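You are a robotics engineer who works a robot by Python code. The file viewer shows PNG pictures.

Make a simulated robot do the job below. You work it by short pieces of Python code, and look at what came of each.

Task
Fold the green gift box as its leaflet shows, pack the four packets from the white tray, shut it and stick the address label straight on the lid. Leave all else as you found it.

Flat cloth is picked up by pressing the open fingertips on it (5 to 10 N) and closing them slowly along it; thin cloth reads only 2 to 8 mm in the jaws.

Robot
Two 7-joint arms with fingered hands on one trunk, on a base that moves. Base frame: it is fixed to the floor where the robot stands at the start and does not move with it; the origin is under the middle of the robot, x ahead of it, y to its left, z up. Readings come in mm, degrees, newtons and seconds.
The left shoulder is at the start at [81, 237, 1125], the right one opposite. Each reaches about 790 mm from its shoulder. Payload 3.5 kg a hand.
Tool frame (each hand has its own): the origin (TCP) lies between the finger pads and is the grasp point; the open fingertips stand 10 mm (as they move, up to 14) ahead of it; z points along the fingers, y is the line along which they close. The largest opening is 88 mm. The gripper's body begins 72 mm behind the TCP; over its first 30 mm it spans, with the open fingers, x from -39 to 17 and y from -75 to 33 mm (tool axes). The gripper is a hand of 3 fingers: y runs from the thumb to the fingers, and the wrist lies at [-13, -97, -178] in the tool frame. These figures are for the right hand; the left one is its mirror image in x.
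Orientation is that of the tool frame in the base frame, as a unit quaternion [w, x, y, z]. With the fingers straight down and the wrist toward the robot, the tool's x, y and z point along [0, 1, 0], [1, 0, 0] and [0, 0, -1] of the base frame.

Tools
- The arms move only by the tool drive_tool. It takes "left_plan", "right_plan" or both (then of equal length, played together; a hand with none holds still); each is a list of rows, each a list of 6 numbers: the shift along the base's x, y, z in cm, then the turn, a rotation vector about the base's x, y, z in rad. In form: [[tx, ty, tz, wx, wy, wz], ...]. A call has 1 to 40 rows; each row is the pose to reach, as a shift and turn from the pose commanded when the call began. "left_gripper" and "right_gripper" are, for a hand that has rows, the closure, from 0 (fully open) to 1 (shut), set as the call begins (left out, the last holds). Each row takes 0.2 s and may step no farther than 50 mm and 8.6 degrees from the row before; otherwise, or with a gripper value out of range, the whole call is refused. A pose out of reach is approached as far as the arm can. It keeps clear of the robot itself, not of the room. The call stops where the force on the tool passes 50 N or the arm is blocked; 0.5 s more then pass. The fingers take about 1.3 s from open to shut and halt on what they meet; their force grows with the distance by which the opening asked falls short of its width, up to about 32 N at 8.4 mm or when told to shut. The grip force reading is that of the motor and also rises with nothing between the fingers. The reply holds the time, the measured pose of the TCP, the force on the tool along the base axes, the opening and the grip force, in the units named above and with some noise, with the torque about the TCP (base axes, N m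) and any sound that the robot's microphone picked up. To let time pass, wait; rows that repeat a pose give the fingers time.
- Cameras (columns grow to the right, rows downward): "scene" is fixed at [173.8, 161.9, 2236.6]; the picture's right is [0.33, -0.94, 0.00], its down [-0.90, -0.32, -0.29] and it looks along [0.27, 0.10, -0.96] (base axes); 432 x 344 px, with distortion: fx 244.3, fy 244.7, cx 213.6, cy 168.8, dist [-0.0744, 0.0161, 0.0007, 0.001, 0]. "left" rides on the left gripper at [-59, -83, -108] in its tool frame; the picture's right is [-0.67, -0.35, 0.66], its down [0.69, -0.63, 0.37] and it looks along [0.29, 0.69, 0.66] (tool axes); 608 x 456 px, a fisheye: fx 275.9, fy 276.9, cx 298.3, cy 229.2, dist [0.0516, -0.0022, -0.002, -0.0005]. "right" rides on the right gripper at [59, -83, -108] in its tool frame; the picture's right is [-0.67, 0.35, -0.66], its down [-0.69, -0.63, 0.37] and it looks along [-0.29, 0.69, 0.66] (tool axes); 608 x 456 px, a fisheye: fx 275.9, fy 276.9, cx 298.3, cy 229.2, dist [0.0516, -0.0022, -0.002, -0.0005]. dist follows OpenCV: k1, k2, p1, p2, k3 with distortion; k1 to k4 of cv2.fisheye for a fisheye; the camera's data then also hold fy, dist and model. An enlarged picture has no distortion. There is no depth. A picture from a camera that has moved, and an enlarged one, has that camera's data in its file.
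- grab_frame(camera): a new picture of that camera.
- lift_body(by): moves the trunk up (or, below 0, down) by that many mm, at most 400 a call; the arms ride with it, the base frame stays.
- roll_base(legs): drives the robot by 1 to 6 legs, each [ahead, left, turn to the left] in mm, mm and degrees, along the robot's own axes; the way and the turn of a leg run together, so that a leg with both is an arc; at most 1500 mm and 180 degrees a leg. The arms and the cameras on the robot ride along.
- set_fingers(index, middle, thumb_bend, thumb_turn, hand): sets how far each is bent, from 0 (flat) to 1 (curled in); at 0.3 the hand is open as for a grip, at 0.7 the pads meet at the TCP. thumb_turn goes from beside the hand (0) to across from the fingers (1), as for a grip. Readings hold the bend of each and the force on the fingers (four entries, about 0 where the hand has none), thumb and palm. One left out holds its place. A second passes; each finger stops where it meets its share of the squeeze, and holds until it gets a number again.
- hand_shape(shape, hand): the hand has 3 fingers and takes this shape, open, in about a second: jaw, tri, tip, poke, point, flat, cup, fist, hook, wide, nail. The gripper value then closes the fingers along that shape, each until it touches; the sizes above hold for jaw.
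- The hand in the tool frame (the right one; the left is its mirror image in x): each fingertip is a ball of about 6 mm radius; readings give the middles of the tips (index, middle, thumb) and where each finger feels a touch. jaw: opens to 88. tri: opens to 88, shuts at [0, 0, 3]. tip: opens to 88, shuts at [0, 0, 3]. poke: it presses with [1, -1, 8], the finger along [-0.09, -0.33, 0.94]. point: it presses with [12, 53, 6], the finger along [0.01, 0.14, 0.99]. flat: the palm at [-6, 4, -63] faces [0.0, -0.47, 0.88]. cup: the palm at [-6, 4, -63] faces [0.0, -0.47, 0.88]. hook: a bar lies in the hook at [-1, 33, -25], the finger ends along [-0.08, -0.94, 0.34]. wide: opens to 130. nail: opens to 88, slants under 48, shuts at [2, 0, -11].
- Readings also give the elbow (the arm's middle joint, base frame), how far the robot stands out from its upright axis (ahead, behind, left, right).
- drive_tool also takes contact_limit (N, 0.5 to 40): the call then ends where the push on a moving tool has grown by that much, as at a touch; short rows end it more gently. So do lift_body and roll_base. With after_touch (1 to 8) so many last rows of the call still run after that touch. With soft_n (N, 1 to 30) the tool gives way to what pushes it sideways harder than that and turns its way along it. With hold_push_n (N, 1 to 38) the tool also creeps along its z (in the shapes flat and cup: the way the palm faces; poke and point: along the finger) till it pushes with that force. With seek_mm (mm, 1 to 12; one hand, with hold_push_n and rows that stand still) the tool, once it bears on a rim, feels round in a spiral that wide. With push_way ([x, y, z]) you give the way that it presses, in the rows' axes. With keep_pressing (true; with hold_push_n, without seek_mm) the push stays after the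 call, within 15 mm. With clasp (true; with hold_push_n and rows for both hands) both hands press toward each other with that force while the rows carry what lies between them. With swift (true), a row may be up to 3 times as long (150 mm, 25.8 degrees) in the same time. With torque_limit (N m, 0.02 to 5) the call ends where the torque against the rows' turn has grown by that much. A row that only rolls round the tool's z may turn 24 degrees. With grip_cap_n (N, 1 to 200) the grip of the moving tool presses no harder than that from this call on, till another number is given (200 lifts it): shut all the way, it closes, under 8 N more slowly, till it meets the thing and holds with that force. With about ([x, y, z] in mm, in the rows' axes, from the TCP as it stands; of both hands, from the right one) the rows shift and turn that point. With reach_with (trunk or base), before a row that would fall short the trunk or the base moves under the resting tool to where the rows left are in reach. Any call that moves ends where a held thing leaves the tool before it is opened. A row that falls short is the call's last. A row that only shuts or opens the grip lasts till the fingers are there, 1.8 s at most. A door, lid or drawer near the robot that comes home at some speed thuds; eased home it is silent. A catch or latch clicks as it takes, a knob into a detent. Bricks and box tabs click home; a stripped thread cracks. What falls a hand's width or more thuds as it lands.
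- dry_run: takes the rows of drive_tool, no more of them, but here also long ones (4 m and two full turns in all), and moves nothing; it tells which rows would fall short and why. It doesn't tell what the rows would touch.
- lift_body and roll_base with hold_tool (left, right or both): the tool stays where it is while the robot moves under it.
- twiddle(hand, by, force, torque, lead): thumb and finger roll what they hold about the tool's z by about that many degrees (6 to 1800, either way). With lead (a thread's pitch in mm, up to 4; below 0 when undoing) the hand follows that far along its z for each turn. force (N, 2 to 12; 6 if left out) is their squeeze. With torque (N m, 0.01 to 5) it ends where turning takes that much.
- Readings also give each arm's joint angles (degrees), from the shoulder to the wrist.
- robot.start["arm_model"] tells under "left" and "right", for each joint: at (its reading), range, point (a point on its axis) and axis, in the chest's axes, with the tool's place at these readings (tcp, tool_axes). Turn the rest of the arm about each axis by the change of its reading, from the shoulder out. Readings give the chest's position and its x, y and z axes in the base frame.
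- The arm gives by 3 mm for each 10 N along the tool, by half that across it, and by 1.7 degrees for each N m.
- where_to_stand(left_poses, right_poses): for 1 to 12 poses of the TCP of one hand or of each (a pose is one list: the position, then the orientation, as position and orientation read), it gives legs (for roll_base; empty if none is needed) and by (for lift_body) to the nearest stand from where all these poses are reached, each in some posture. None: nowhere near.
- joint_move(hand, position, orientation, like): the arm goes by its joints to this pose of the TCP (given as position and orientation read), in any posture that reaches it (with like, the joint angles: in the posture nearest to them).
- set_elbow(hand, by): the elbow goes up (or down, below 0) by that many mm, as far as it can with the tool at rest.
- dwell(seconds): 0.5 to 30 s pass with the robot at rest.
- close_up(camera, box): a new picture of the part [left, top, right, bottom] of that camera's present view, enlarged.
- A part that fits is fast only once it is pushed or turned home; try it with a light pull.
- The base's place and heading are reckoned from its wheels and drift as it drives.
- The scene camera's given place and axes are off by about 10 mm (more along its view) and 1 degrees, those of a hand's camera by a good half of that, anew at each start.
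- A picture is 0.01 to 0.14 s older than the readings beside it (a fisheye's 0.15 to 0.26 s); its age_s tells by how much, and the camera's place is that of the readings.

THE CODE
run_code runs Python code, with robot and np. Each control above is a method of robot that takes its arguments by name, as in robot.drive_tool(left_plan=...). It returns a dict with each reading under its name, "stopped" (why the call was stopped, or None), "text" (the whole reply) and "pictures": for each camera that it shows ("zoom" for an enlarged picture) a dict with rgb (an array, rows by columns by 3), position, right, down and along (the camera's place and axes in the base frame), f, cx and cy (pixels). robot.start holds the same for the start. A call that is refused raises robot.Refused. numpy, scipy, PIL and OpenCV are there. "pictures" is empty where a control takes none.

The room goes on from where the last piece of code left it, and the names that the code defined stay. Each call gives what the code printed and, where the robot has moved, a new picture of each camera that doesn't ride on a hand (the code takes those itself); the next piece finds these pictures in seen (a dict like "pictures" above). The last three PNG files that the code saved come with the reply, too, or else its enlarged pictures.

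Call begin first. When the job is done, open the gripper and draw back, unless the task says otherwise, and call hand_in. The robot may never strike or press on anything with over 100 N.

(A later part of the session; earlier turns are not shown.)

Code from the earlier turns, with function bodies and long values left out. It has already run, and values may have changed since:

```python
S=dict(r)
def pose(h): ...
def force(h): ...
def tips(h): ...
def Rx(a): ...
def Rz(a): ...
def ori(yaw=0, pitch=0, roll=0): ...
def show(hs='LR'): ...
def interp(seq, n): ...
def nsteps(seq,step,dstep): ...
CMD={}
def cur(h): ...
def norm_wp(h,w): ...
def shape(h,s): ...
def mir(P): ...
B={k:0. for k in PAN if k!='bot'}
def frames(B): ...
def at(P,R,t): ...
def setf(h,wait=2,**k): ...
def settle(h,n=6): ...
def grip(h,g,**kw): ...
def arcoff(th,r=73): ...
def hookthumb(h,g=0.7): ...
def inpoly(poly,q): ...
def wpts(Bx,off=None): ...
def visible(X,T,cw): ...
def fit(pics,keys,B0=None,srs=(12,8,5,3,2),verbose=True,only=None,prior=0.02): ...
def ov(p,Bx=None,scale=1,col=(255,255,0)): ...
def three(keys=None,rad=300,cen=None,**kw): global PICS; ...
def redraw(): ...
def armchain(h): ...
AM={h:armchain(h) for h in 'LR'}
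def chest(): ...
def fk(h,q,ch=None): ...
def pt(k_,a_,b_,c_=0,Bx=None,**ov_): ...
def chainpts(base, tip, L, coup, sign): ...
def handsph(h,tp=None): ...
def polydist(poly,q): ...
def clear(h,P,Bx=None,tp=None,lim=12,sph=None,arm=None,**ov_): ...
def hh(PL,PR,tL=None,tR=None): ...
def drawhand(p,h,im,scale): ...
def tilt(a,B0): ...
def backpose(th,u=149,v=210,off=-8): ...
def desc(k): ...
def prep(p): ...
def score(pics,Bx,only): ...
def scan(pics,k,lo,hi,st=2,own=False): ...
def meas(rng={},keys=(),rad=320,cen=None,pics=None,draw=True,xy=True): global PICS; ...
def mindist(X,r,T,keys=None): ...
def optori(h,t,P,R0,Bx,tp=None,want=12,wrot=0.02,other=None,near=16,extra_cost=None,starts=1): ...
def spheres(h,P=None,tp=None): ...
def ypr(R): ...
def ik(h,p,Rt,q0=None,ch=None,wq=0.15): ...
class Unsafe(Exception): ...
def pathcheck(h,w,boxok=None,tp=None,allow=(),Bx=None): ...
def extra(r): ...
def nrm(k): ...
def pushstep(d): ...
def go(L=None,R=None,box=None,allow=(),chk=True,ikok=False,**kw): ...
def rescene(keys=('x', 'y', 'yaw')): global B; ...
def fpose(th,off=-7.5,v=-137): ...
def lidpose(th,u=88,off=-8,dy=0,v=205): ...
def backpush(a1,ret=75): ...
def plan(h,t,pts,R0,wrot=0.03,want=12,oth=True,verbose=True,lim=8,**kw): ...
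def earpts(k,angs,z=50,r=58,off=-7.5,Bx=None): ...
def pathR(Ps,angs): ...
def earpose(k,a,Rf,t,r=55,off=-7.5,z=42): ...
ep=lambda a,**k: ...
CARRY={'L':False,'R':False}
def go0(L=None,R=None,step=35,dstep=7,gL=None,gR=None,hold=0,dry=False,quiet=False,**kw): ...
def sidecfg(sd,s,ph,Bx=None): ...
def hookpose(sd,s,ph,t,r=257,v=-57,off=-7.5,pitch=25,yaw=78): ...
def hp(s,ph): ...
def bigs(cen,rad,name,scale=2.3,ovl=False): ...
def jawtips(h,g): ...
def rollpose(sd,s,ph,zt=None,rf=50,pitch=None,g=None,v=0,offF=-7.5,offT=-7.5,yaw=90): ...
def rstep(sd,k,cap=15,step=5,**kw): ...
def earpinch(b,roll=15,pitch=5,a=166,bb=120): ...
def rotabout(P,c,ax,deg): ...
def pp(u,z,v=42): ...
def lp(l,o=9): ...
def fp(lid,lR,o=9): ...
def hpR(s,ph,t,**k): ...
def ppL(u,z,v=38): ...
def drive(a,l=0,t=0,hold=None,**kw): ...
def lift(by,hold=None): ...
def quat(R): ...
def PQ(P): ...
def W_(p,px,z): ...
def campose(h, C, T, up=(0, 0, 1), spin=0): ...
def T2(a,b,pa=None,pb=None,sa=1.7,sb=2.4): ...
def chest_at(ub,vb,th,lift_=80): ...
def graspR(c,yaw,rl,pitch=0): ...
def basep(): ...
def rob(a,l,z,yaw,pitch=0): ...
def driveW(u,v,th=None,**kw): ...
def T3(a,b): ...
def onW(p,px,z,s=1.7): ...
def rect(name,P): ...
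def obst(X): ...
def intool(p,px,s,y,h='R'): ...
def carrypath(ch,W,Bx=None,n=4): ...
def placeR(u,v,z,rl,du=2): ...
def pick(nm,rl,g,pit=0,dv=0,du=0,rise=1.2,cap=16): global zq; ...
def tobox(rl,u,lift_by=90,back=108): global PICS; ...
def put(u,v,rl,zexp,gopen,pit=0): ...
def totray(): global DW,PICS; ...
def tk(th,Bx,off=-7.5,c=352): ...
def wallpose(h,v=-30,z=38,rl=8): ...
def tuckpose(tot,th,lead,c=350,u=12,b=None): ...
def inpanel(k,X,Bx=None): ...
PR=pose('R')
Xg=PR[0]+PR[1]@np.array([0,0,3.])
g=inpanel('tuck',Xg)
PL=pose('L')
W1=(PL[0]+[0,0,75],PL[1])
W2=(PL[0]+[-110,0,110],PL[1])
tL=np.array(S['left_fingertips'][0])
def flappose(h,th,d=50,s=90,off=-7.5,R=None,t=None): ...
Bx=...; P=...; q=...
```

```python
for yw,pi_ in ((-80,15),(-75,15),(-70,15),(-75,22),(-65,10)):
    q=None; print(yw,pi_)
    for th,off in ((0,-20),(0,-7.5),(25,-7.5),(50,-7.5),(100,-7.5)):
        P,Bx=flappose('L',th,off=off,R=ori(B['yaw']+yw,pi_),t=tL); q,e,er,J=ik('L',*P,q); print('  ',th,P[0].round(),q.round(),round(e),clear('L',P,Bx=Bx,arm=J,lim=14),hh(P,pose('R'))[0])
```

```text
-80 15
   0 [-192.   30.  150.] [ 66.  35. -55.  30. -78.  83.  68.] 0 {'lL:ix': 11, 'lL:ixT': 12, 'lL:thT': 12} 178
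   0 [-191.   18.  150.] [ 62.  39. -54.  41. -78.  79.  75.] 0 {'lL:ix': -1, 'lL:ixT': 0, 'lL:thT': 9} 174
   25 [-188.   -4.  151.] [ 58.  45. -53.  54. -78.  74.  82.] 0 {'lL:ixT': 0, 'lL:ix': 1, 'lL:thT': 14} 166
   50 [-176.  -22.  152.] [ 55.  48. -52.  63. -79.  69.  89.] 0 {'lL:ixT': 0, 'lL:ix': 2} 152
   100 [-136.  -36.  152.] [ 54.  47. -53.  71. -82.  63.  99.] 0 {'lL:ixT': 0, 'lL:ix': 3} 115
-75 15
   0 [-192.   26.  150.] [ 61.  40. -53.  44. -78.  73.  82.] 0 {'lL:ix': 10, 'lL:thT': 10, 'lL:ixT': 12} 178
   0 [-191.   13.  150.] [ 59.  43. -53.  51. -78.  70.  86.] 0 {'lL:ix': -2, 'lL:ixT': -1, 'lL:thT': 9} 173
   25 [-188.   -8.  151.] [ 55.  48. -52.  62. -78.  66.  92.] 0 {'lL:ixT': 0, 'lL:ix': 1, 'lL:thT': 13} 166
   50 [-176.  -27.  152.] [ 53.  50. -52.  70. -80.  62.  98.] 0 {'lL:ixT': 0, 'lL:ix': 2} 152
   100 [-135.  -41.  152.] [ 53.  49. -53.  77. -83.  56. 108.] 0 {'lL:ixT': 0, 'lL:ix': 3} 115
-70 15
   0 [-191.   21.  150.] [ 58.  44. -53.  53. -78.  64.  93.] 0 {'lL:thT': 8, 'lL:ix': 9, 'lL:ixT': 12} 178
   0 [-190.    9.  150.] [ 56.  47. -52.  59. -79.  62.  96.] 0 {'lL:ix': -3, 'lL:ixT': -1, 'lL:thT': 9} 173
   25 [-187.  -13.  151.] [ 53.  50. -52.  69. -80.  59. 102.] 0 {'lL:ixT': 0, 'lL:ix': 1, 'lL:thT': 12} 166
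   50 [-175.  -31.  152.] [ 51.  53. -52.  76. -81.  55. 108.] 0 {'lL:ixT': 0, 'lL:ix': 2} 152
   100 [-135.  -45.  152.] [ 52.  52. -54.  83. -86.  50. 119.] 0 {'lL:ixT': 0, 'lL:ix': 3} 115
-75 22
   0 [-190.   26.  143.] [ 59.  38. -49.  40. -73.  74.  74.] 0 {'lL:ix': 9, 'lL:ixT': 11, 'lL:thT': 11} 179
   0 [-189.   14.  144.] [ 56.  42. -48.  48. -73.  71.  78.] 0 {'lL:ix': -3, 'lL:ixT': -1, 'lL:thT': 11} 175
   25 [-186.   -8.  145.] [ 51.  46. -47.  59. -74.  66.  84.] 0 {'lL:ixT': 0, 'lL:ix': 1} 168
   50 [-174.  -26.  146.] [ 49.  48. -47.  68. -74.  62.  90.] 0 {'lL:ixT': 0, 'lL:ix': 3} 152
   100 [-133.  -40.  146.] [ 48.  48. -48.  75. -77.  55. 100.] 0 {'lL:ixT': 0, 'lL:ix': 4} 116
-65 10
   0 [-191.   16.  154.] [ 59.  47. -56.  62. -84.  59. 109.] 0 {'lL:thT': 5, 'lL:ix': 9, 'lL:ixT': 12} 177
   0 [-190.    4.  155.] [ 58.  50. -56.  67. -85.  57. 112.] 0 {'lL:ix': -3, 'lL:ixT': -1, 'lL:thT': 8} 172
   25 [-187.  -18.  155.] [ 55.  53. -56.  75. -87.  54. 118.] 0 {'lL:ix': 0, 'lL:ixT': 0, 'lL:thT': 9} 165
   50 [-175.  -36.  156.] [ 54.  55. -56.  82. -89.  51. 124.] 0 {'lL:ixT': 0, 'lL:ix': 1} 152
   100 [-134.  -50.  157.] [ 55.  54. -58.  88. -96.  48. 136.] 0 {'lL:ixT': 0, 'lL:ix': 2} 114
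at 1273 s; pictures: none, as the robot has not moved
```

```python
RL=ori(B['yaw']-77,18)
Pb,_=flappose('L',0,off=-20,R=RL,t=tL)
Pa=(Pb[0]+[-42,-3,0],RL); P0=(Pb[0]+[-42,-90,0],RL)
go(L=[P0,Pa,Pb],step=20,hold=1)
for th in (0,15,30,45):
    P,Bx=flappose('L',th,R=RL,t=tL); r=go(L=P,step=5,hold=2,box=['lL'],quiet=True); B.update(Bx); print(th,force('L'),force('R'))
meas({'yaw':(0,24),'y':(-85,-55),'lL':(20,60)},['b','lid','tuck','lR'])
```

```text
L p [-190.3   29.8  146.2] y [0.91 0.29 0.3 ] z [ 0.29  0.09 -0.95] F [ 0.4 -0.9  0. ] w 80.6 gf 0.1 ff [0.1, 0.0, 0.1, 0.1, 0.1, 0.0] el [-338. -285.  352.] q [ 63  38 -55  38 -73  76  74]
0 [-0.6 -0.4  0.6] [ 1.44 -0.71  4.  ]
15 [-0.15  0.93 -0.5 ] [ 2.11 -1.42  2.6 ]
30 [-1.4  2.1  0.6] [ 2.76 -1.69  3.8 ]
45 [-3.03  2.35 -0.1 ] [ 3.48 -1.78  3.3 ]
 scan yaw 12.0 194.8 med 160.2
 scan y -55.0 206.0 med 177.0
 scan lL 34.0 9.5 med 6.3
{'x': 27.0, 'y': -53.0, 'yaw': 11.0, 'lL': 30.6, 'b': 84.6, 'lid': 7.1, 'tuck': 89.8, 'lR': -6.1} n 1370 med 1.01
at 1281 s; pictures: scene, a.png, b.png, c.png
```

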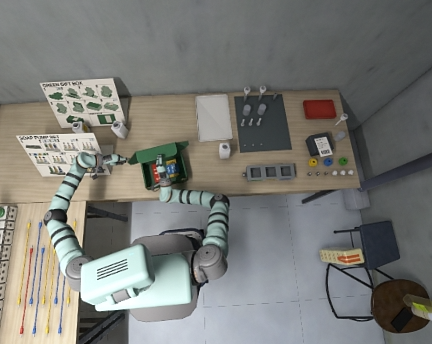

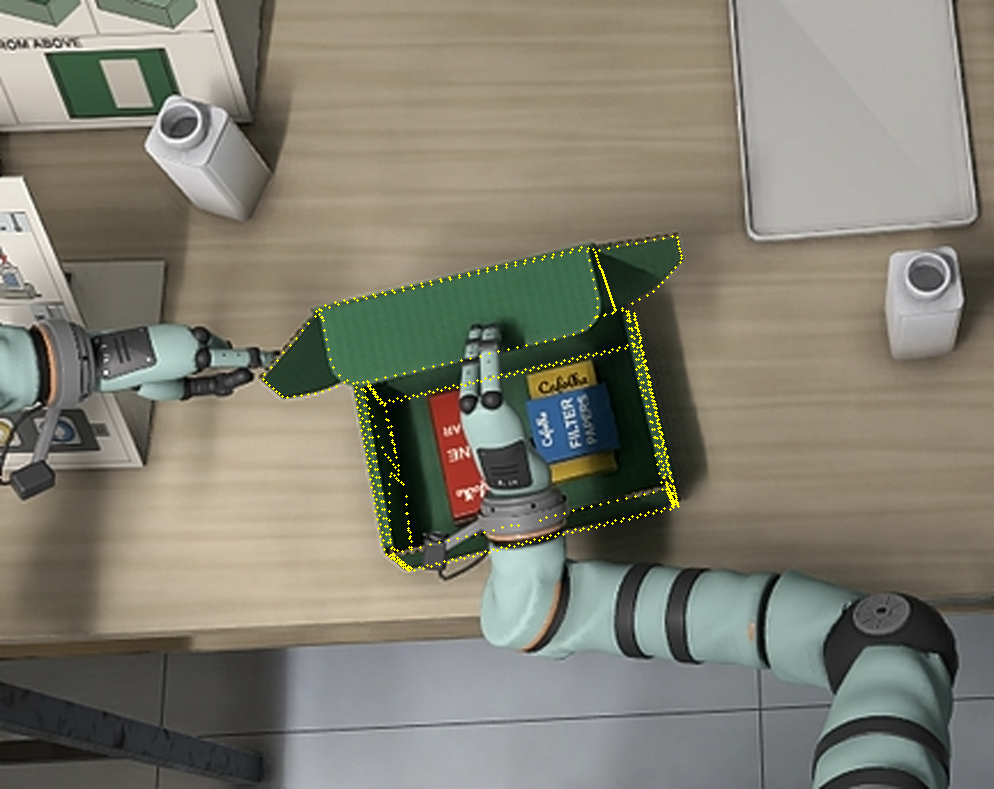

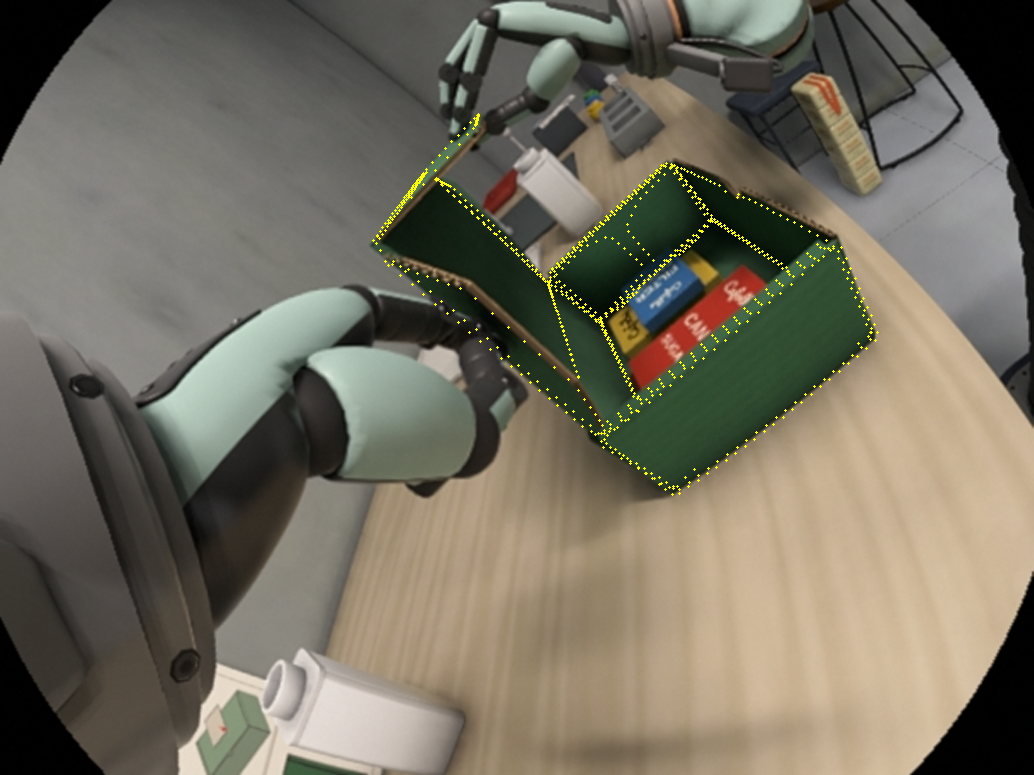

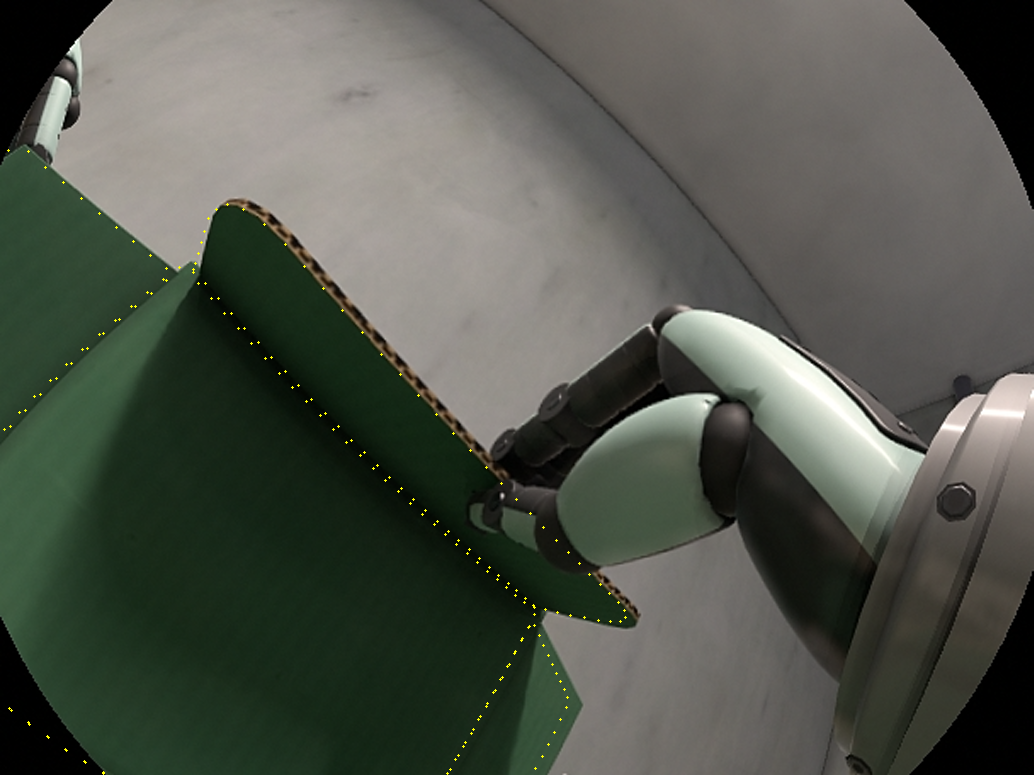

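```python
tp_=tips('L')[0]; print(tp_, inpanel('lL',tp_))
def solveflap(h,X,off=-7.5):
    k='l'+h; A=np.arange(-10,130,0.25); v=[inpanel(k,X,{**B,k:a}) for a in A]; sx=1 if h=='R' else -1
    i=np.argmin([abs(x[2]-off)+(100 if sx*x[0]<106 else 0) for x in v]); return A[i],sx*v[i][0]-106,v[i][1]-149.5
th0,d0,s0=solveflap('L',tp_); print(th0,d0,s0)
for th,d in ((48,d0-1),(60,d0-2),(72,d0-3)):
    P,Bx=flappose('L',th,d=d,s=s0,R=RL,t=tL); r=go(L=P,step=5,hold=2,box=['lL'],quiet=True); B.update(Bx); print(th,force('L'),force('R'))
meas({'yaw':(0,24),'y':(-70,-40),'lL':(45,85)},['b','lid','tuck','lR']); print(solveflap('L',tips('L')[0]))
```

```text
[-127.9   -16.46  164.04] [-147.37  239.85   -6.76]
31.5 41.25312285360289 90.35111599362213
48 [-2.84  1.51 -0.7 ] [ 3.51 -1.46  3.7 ]
60 [-2.02  1.39  0.5 ] [ 4.02 -1.79  3.1 ]
72 [-3.05  2.03  0.8 ] [ 3.69 -1.54  2.9 ]
 scan yaw 10.0 263.1 med 178.7
 scan y -54.0 270.7 med 213.0
 scan lL 73.0 19.0 med 10.8
{'x': 28.0, 'y': -53.0, 'yaw': 11.3, 'lL': 69.7, 'b': 88.0, 'lid': 2.2, 'tuck': 91.4, 'lR': -5.1} n 1227 med 1.08
(np.float64(67.5), np.float64(35.45771962757735), np.float64(90.3529433789563))
at 1284 s; pictures: scene, a.png, b.png, c.png
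```

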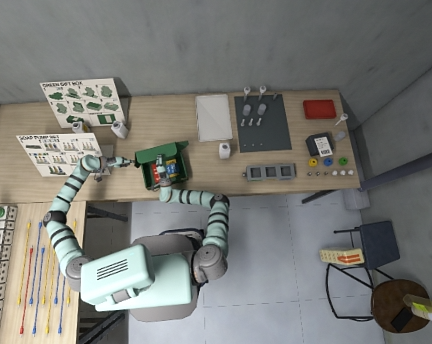

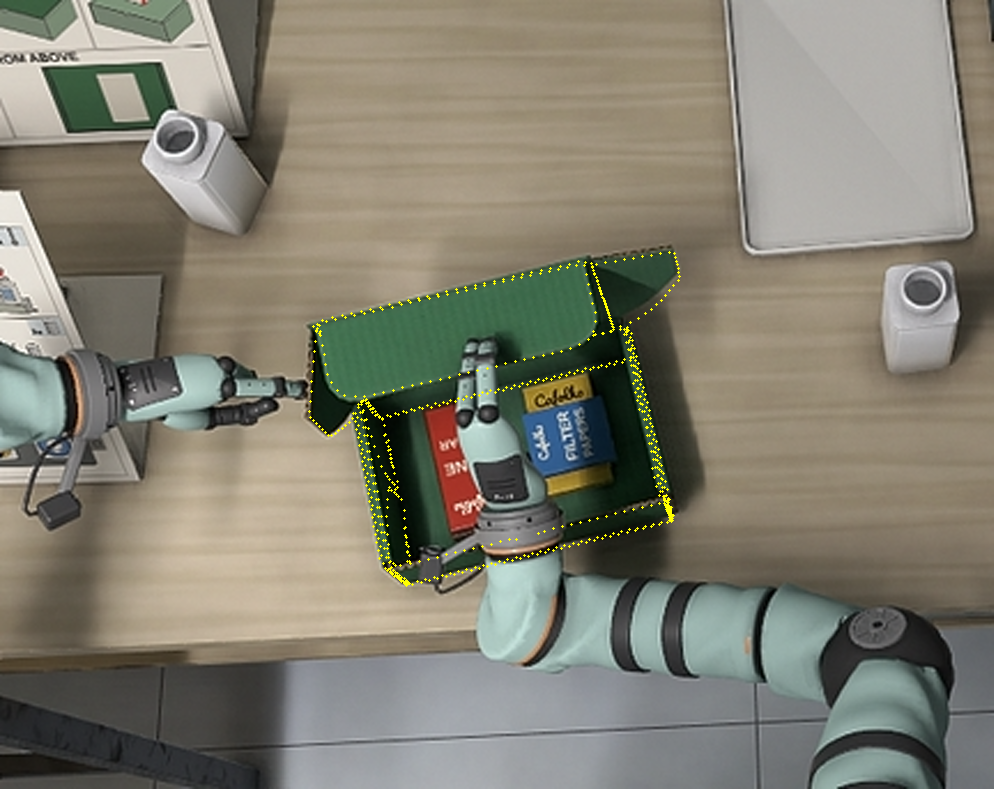

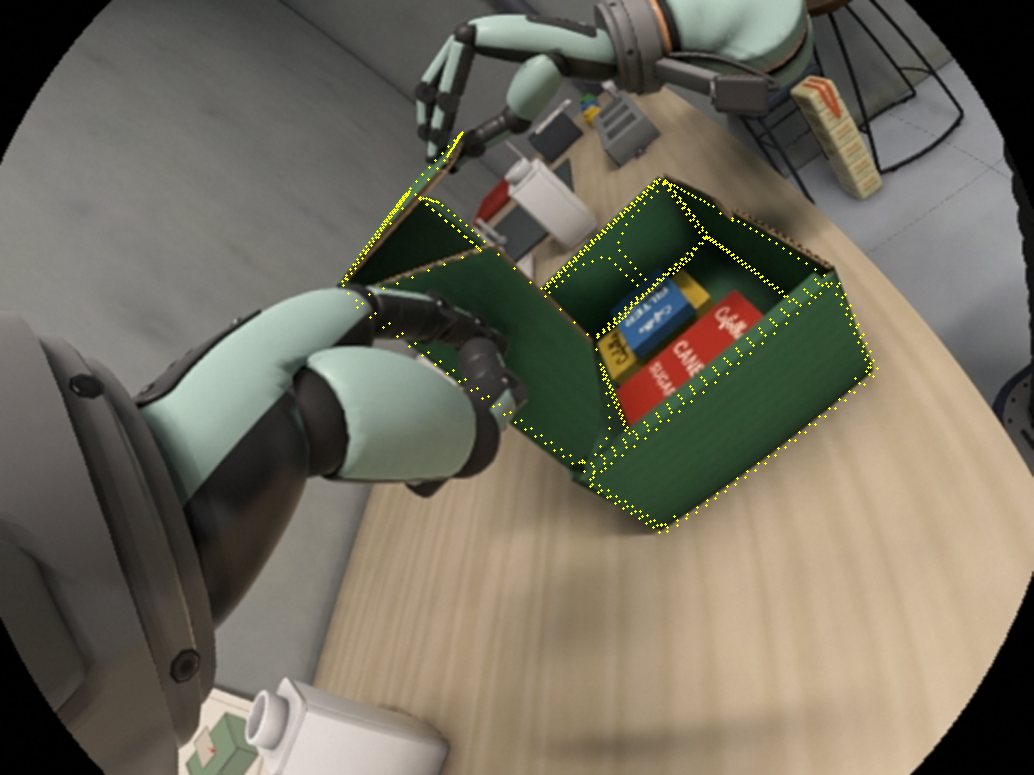

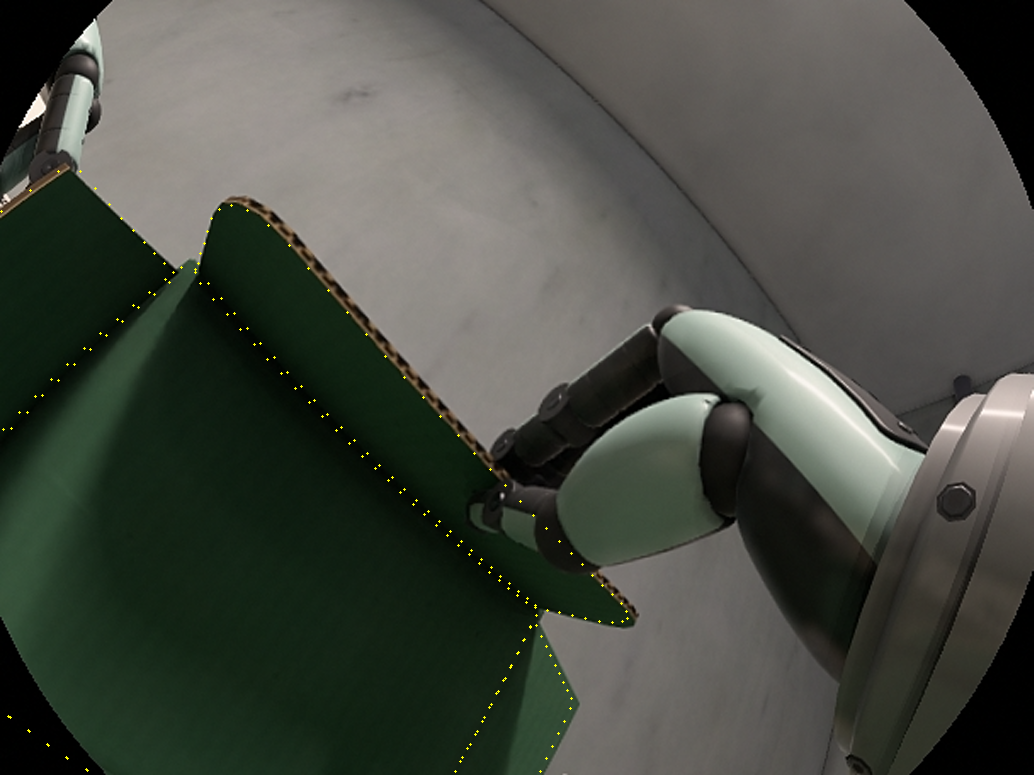

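```python
for th,d in ((84,38),(96,38)):
    P,Bx=flappose('L',th,d=d,s=s0,R=RL,t=tL); r=go(L=P,step=5,hold=2,box=['lL'],quiet=True); B.update(Bx); print(th,force('L'),force('R'))
meas({'yaw':(4,18),'lL':(75,105)},['b','lid','tuck','lR']); print(solveflap('L',tips('L')[0]))
bigs(np.array([-60,-30,150]),130,'c.png')
```

```text
84 [-1.58  0.88  0.  ] [ 2.95 -1.77  4.  ]
96 [-3.4 -0.1  1. ] [ 2.89 -0.34  3.5 ]
 scan yaw 10.0 290.1 med 222.5
 scan lL 97.0 18.8 med 13.9
{'x': 27.6, 'y': -52.5, 'yaw': 11.4, 'lL': 96.0, 'b': 84.7, 'lid': 7.3, 'tuck': 89.5, 'lR': -0.1} n 1256 med 0.91
(np.float64(96.25), np.float64(39.660444140404536), np.float64(92.43086454604045))
at 1286 s; pictures: scene, a.png, b.png, c.png
```

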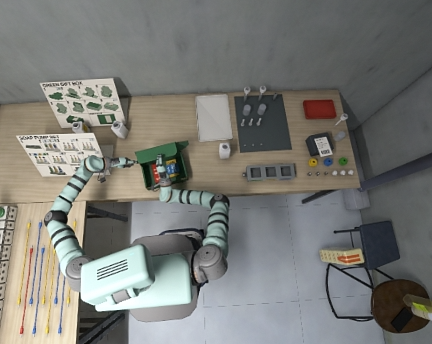

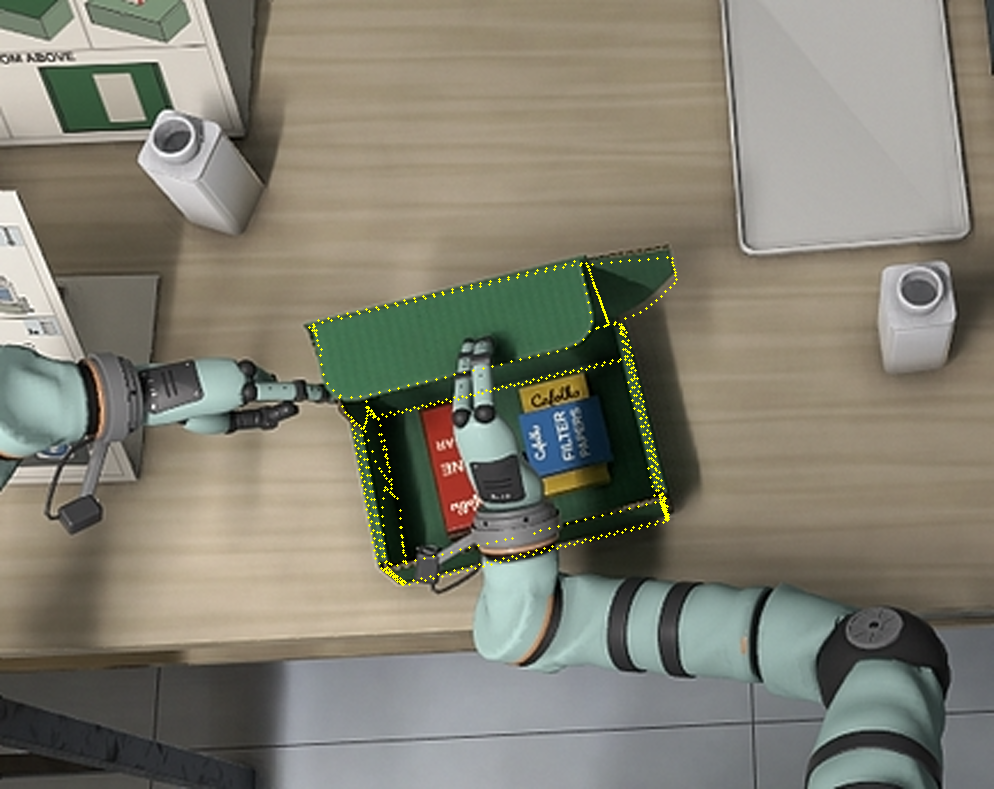

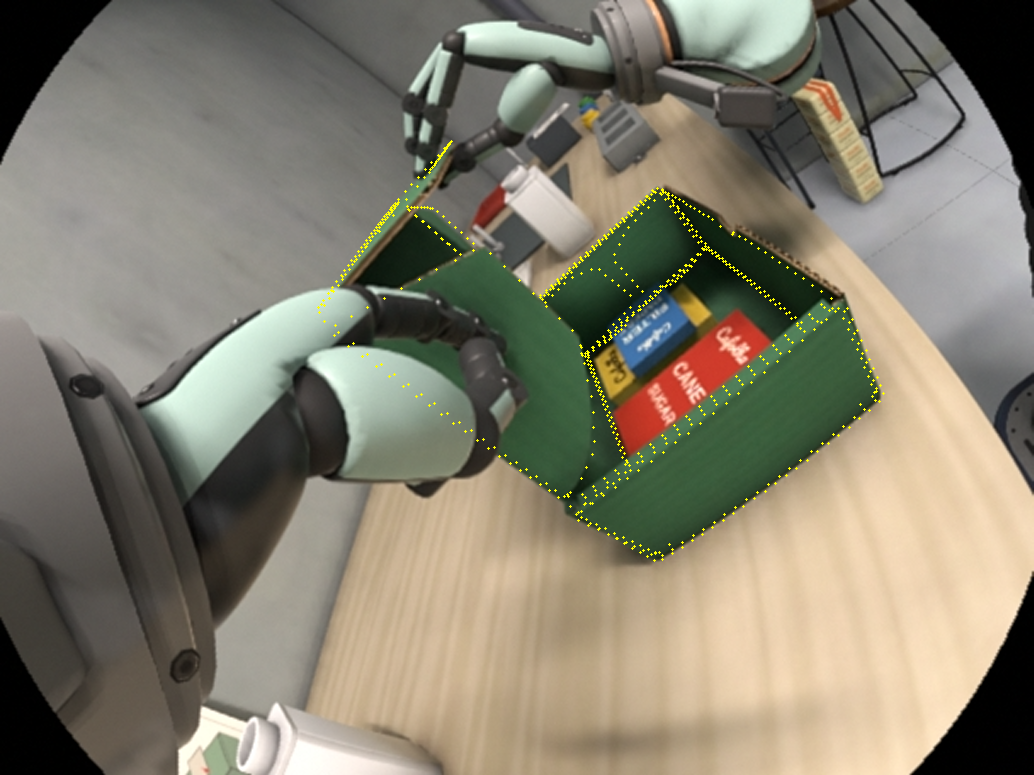

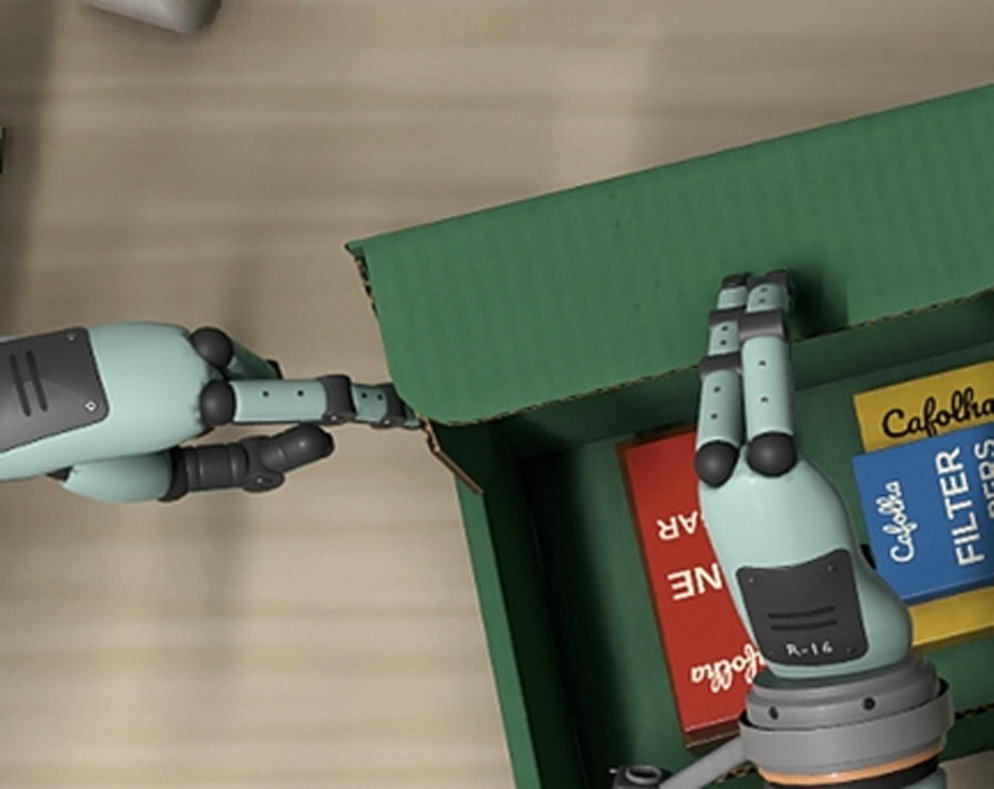

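```python
W_=[flappose('L',th,d=39,s=s0+1,R=RL,t=tL)[0] for th in (84,72,60,50)]
B['lL']=60
W_.append((W_[-1][0]+[-50,0,0],RL))
go(L=W_,step=7,hold=1,box=['lL'])
# turn the box back about its own middle with the tuck pinch
PR=pose('R'); c=np.array([B['x'],B['y'],0])
W_=[rotabout(PR,c,[0,0,1],a) for a in (-4,-8,-12)]
print(pathcheck('R',W_,True)[:2])
go(R=W_,step=4,dstep=2,hold=2,box=True)
meas({'yaw':(-4,14),'lL':(45,80)},['b','lid','tuck','lR'])
```

```text
L p [-218.2  -30.2  148.3] y [0.91 0.29 0.31] z [ 0.29  0.09 -0.95] F [-0.4  0.1  0.1] w 80.8 gf 0.1 ff [0.1, 0.0, 0.0, 0.0, 0.0, 0.0] el [-412. -344.  344.] q [ 52  53 -52  65 -71  67  84]
({}, np.float64(0.00017457021730666664))
R p [ 37.3 -28.9 223.1] y [0.01 0.15 0.99] z [ 0.14  0.98 -0.15] F [-1.  -1.   2.1] w 0.0 gf 31.4 ff [24.3, 10.1, 0.0, 0.0, 31.3, 0.0] el [ 286. -307.  239.] q [  48   17  -77   81  -33 -111  140]
 scan yaw 6.0 223.2 med 183.0
 scan lL 63.0 18.2 med 15.2
{'x': 25.7, 'y': -46.3, 'yaw': 6.8, 'lL': 60.6, 'b': 87.4, 'lid': 6.1, 'tuck': 87.0, 'lR': -0.6} n 1253 med 0.99
at 1292 s; pictures: scene, a.png, b.png, c.png
```

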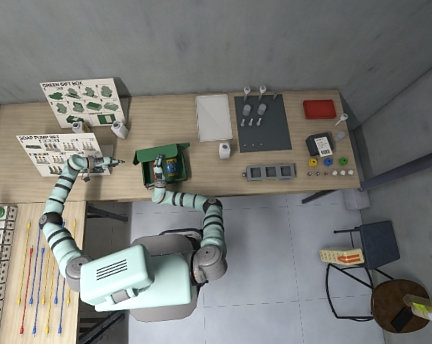

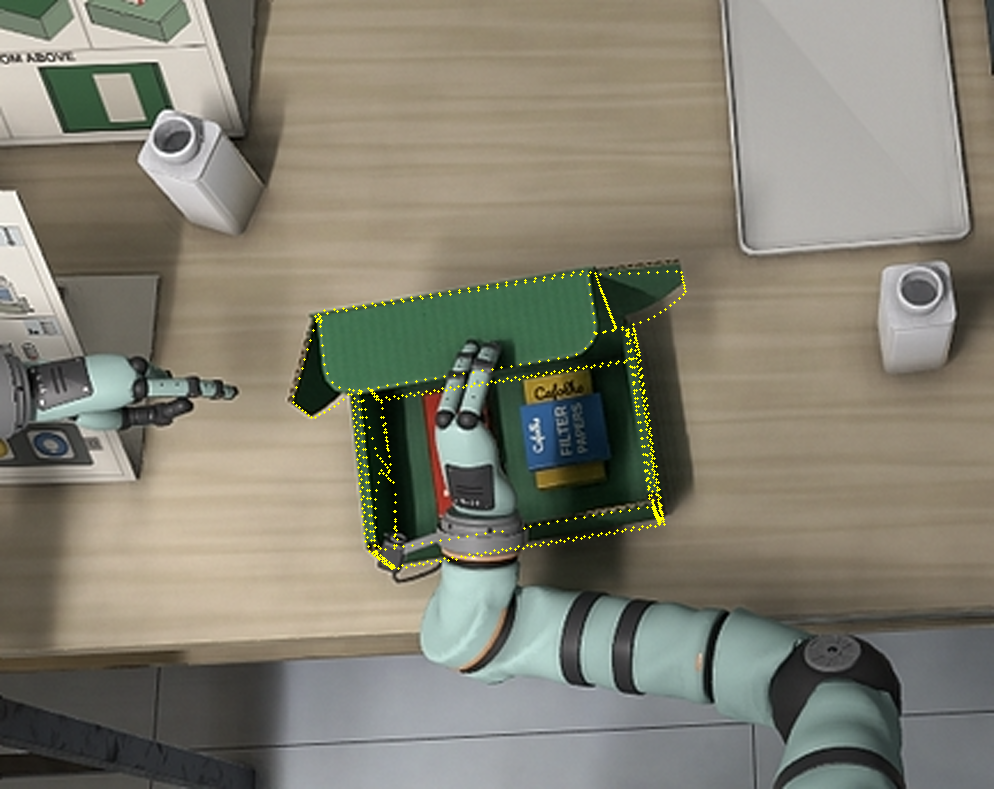

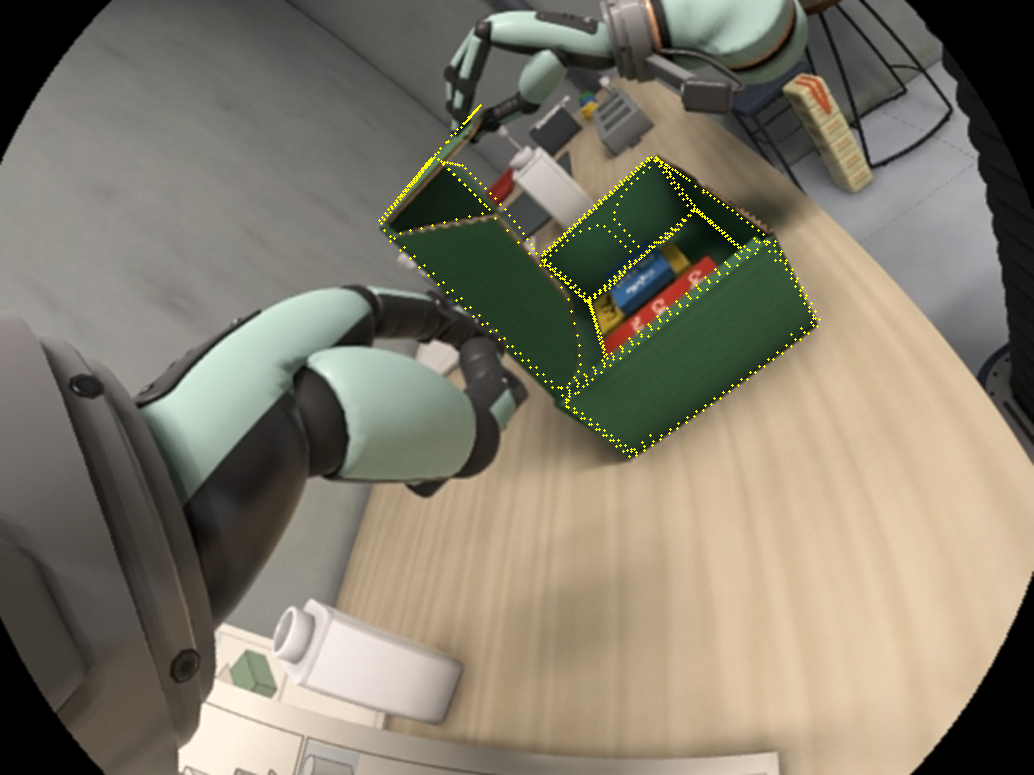

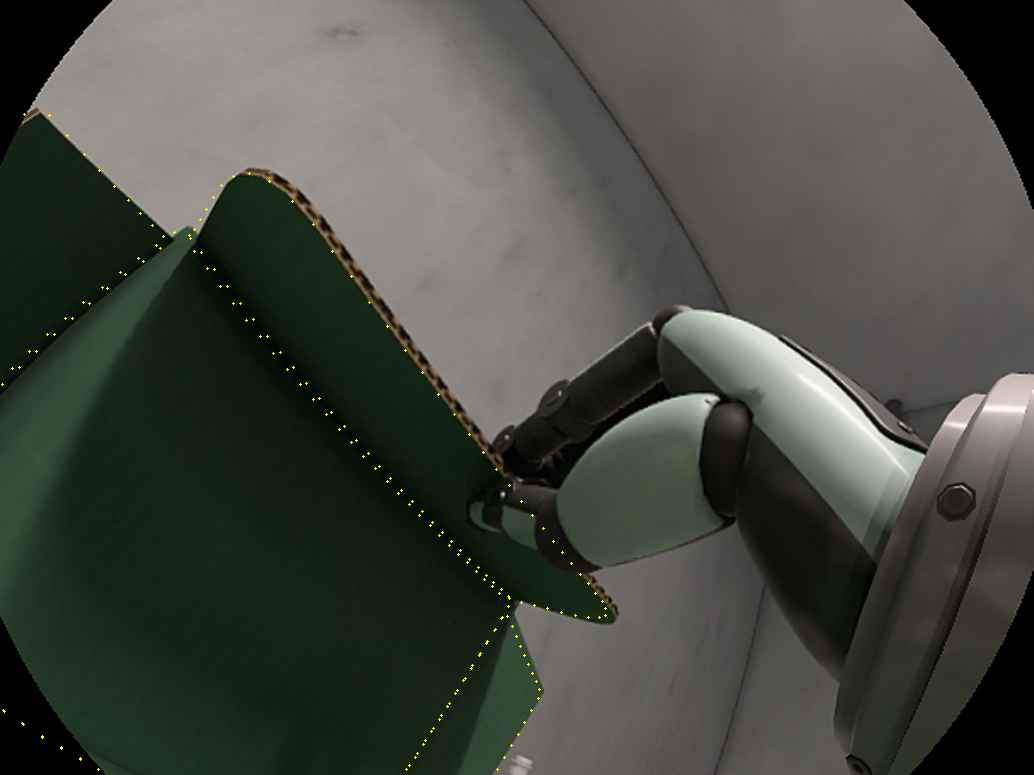

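```python
PR=pose('R'); Xg=PR[0]+PR[1]@np.array([0,0,3.]); g=inpanel('tuck',Xg); print(g)
W_=[]
for th,dp in ((78,-4),(69,-8),(64,-11)):
    X=pt('tuck',g[0],g[1],g[2],tuck=th); W_.append(at(X,PR[1]@Rx(-dp)@np.eye(3) if False else Rz(-8)@Rx(dp)@Rz(8)@PR[1],[0,0,3]))
B['tuck']=66
go(R=W_,step=5,dstep=3,hold=2,box=True)
CARRY['R']=False
grip('R',0.7,box=True)
PR=pose('R'); tdir=frames(B)['tuck'][0][:,1]; print(tdir)
go(R=[(PR[0]+tdir*45,PR[1]),(PR[0]+tdir*70+[60,0,0],PR[1])],step=12,hold=1,box=['tuck'])
meas({'yaw':(-4,14),'tuck':(50,80),'lid':(-5,20)},['b','lL','lR'])
```

```text
[ 14.38 351.19   1.02]
R p [ 34.1 -24.2 242.3] y [0.03 0.33 0.94] z [ 0.13  0.93 -0.34] F [-1.3 -0.2  0.7] w 0.0 gf 31.7 ff [19.0, 12.2, 0.0, 0.1, 30.7, 0.0] el [ 299. -295.  256.] q [  51   20  -73   92  -21 -108  129]
R tips [[4.8, 19.0, 3.7], [-8.9, 19.0, 2.9], [-0.6, -20.8, 2.0]] [0.58, 0.58, 0.58, 1.0] 26.9
[ 0.11 -0.93  0.35]
R p [104.1 -90.6 266.5] y [0.03 0.33 0.94] z [ 0.13  0.93 -0.34] F [-0.2  0.3 -0.2] w 26.9 gf 0.0 ff [0.0, 0.1, 0.1, 0.0, 0.0, 0.0] el [ 376. -328.  242.] q [  42   33  -72  116  -22 -115  124]
 scan yaw 4.0 253.0 med 212.2
 scan tuck 70.0 33.2 med 23.8
 scan lid 5.0 88.9 med 36.5
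{'x': 22.9, 'y': -44.1, 'yaw': 4.8, 'tuck': 68.8, 'lid': 4.5, 'b': 88.2, 'lL': 59.3, 'lR': -6.0} n 1402 med 0.97
at 1299 s; pictures: scene, a.png, b.png, c.png
```

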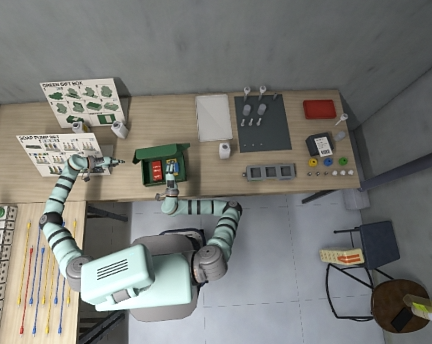

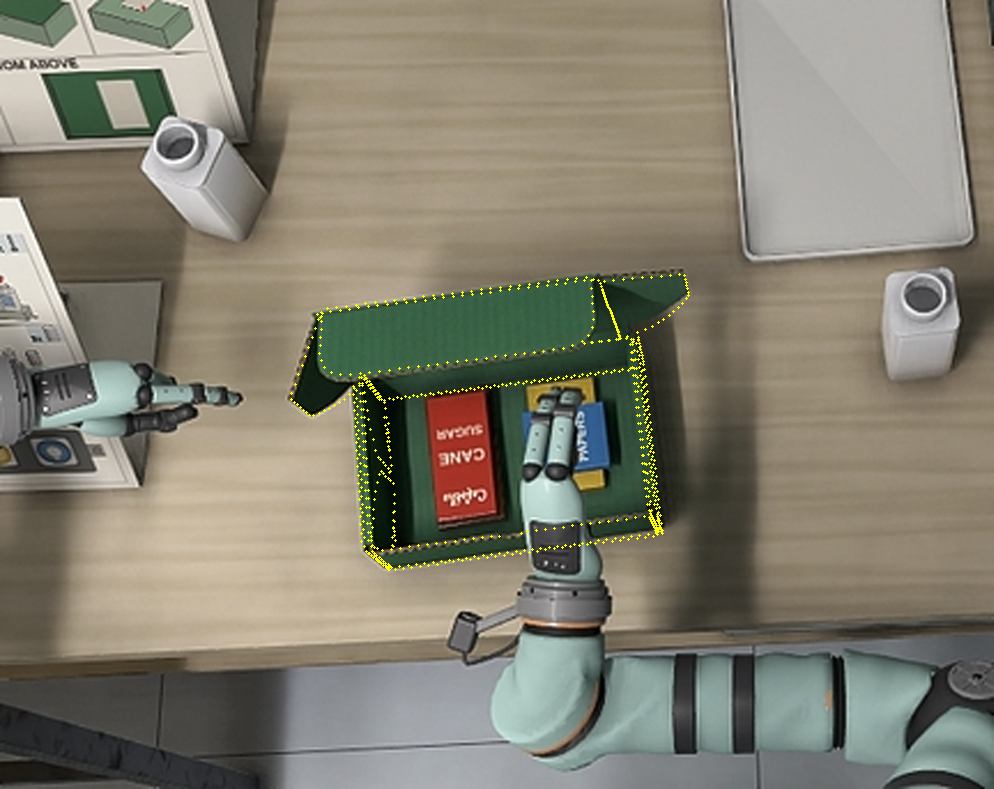

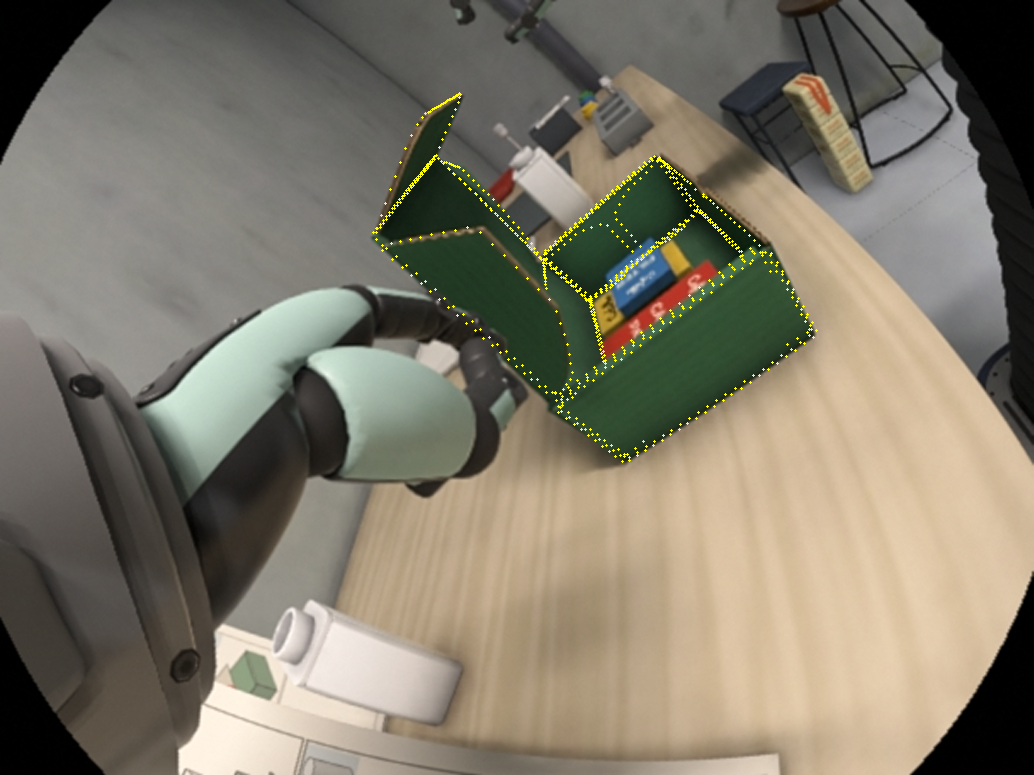

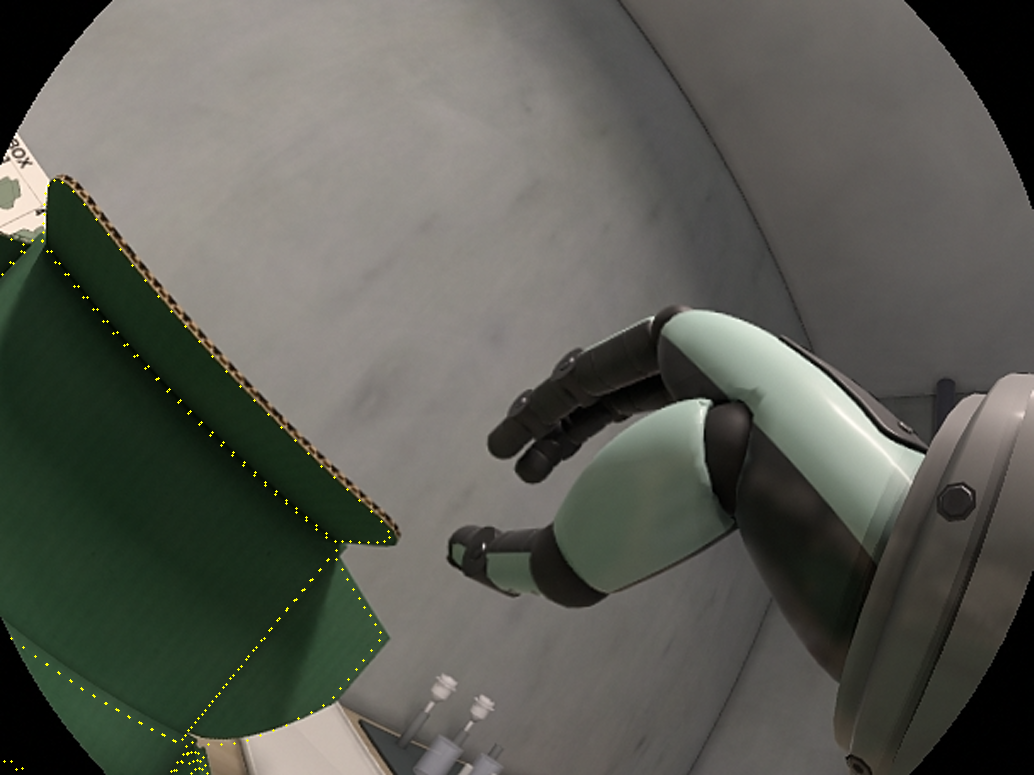

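```python
print(AM['R'][1].T, chest()[0], fk('R',S['right_joint angles'])[2][1], fk('L',S['left_joint angles'])[2][1])
tR=tL*[-1,1,1]; TP_point={'L':np.array(S['left_fingertips'])}; TP_point['R']=TP_point['L']*[-1,1,1]
def trace(h,W_,tp=None,Bx=None,n=1):
    seq=norm_wp(h,W_); P=interp(seq,nsteps(seq,25,8)); q=None
    for i,p in enumerate(P):
        q,e,er,J=ik(h,*p,q)
        if i%n==0 or i==len(P)-1: print(i,p[0].round(),q.round(),round(e),round(er),clear(h,p,tp=tp,arm=J,lim=15,Bx=Bx))
RR=ori(B['yaw']+75,18)
Pb,_=flappose('R',-4,off=-20,R=RR,t=tR); Pa=(Pb[0]+[45,0,0],RR); P0=(Pb[0]+[45,-110,40],RR)
trace('R',[(np.array([230,-90,280.]),ori(30,45)),P0,Pa,Pb],tp=TP_point['R'],n=2)
```

```text
[[ -66.  -23. -147.    2. -164. -164. -172.]
 [ 170.  147.  147.  144.  164.  164.  172.]] [  27.47 -590.5   432.9 ] [ 264.29 -532.9   437.56] [-212.6  -544.63  439.26]
0 [124. -89. 269.] [  44.   42.  -72.  123.  -17. -107.  123.] 0 0 {}
2 [166. -90. 273.] [ 49.  63. -74. 132. -13. -85. 125.] 0 0 {}
4 [209. -90. 278.] [ 54.  81. -76. 132. -20. -53. 128.] 0 0 {}
6 [234. -84. 269.] [ 53.  88. -73. 123. -39. -22. 134.] 0 0 {}
8 [243. -72. 246.] [ 37.  80. -49. 111. -51.  11. 120.] 0 0 {}
10 [252. -60. 223.] [ 42.  74. -49.  97. -53.  36. 103.] 0 0 {}
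12 [261. -48. 201.] [ 51.  67. -55.  81. -58.  59.  88.] 0 0 {}
14 [265. -20. 181.] [ 58.  58. -60.  63. -63.  74.  76.] 0 0 {}
16 [265.  24. 165.] [ 65.  45. -63.  36. -64.  85.  63.] 0 0 {}
18 [265.  68. 149.] [ 72.  34. -86.  12. -44.  89.  51.] 15 4 {}
20 [220.  68. 149.] [ 74.  30. -91.  12. -38.  86.  54.] 11 3 {'lR:ix': 9, 'lR:thT': 9, 'lR:ixT': 11}
at 1299 s; pictures: none, as the robot has not moved
```

```python
go(R=[(np.array([230,-90,280.]),ori(30,45)),(np.array([262,-100,205.]),RR)],step=25,hold=1)
PL=pose('L'); go(L=(PL[0]+[0,-90,60],PL[1]),hold=1)
shape('R','point'); settle('R')
drive(55)
meas({'y':(-60,-25),'yaw':(-2,10)},['b','lid','tuck','lL','lR']); rescene(('b','lid','tuck')); redraw(); print({k:round(v,1) for k,v in B.items()})
```

```text
R p [261.9 -98.3 205.3] y [-0.94  0.17  0.31] z [-0.3   0.06 -0.95] F [-0.3 -0.5 -0.3] w 26.9 gf 0.0 ff [0.0, 0.0, 0.0, 0.0, 0.0, 0.0] el [ 516. -384.  374.] q [ 42  70 -43  92 -71  66  93]
L p [-216.6 -118.3  204.9] y [0.9  0.3  0.31] z [ 0.29  0.09 -0.95] F [ 0.7 -0.3 -0.2] w 80.8 gf 0.1 ff [0.0, 0.0, 0.0, 0.0, 0.1, 0.0] el [-476. -414.  384.] q [ 43  72 -47  97 -69  57 102]
R tips [[12.0, 51.5, -0.4], [-8.0, -5.7, -48.0], [14.4, 26.0, -22.9]] [0.29, 1.0, 0.98, 0.88] 0.0
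base [  24. -518. -850.] 24.2
 scan y -40.0 403.9 med 287.4
 scan yaw 4.0 394.2 med 334.8
{'x': 23.2, 'y': -41.8, 'yaw': 5.1, 'b': 83.7, 'lid': 11.9, 'tuck': 67.0, 'lL': 57.9, 'lR': -4.4} n 1877 med 0.89
{'x': 23.4, 'y': -41.5, 'yaw': 4.8, 'b': 83.6, 'lid': 12.5, 'tuck': 69.3} n 1271 med 0.8
{'x': 22.7, 'y': -42.0, 'yaw': 5.7} n 629 med 0.93
scene shift [0.78 0.43 0.  ] -0.8627135701101256
{'f': 88.9, 'b': 83.6, 'eFR': 89.4, 'eFL': 96.2, 'eBR': 89.3, 'eBL': 95.1, 'lid': 12.5, 'lR': -4.4, 'lL': 57.9, 'tuck': 69.3, 'sR': 88.3, 'tR': 85, 'iR': 95, 'sL': 89.0, 'tL': 85, 'iL': 95, 'x': 23.4, 'y': -41.5, 'yaw': 4.8, 'z': 0, 'rx': 0, 'ry': 0.0}
at 1309 s; pictures: scene, a.png, b.png, c.png
```

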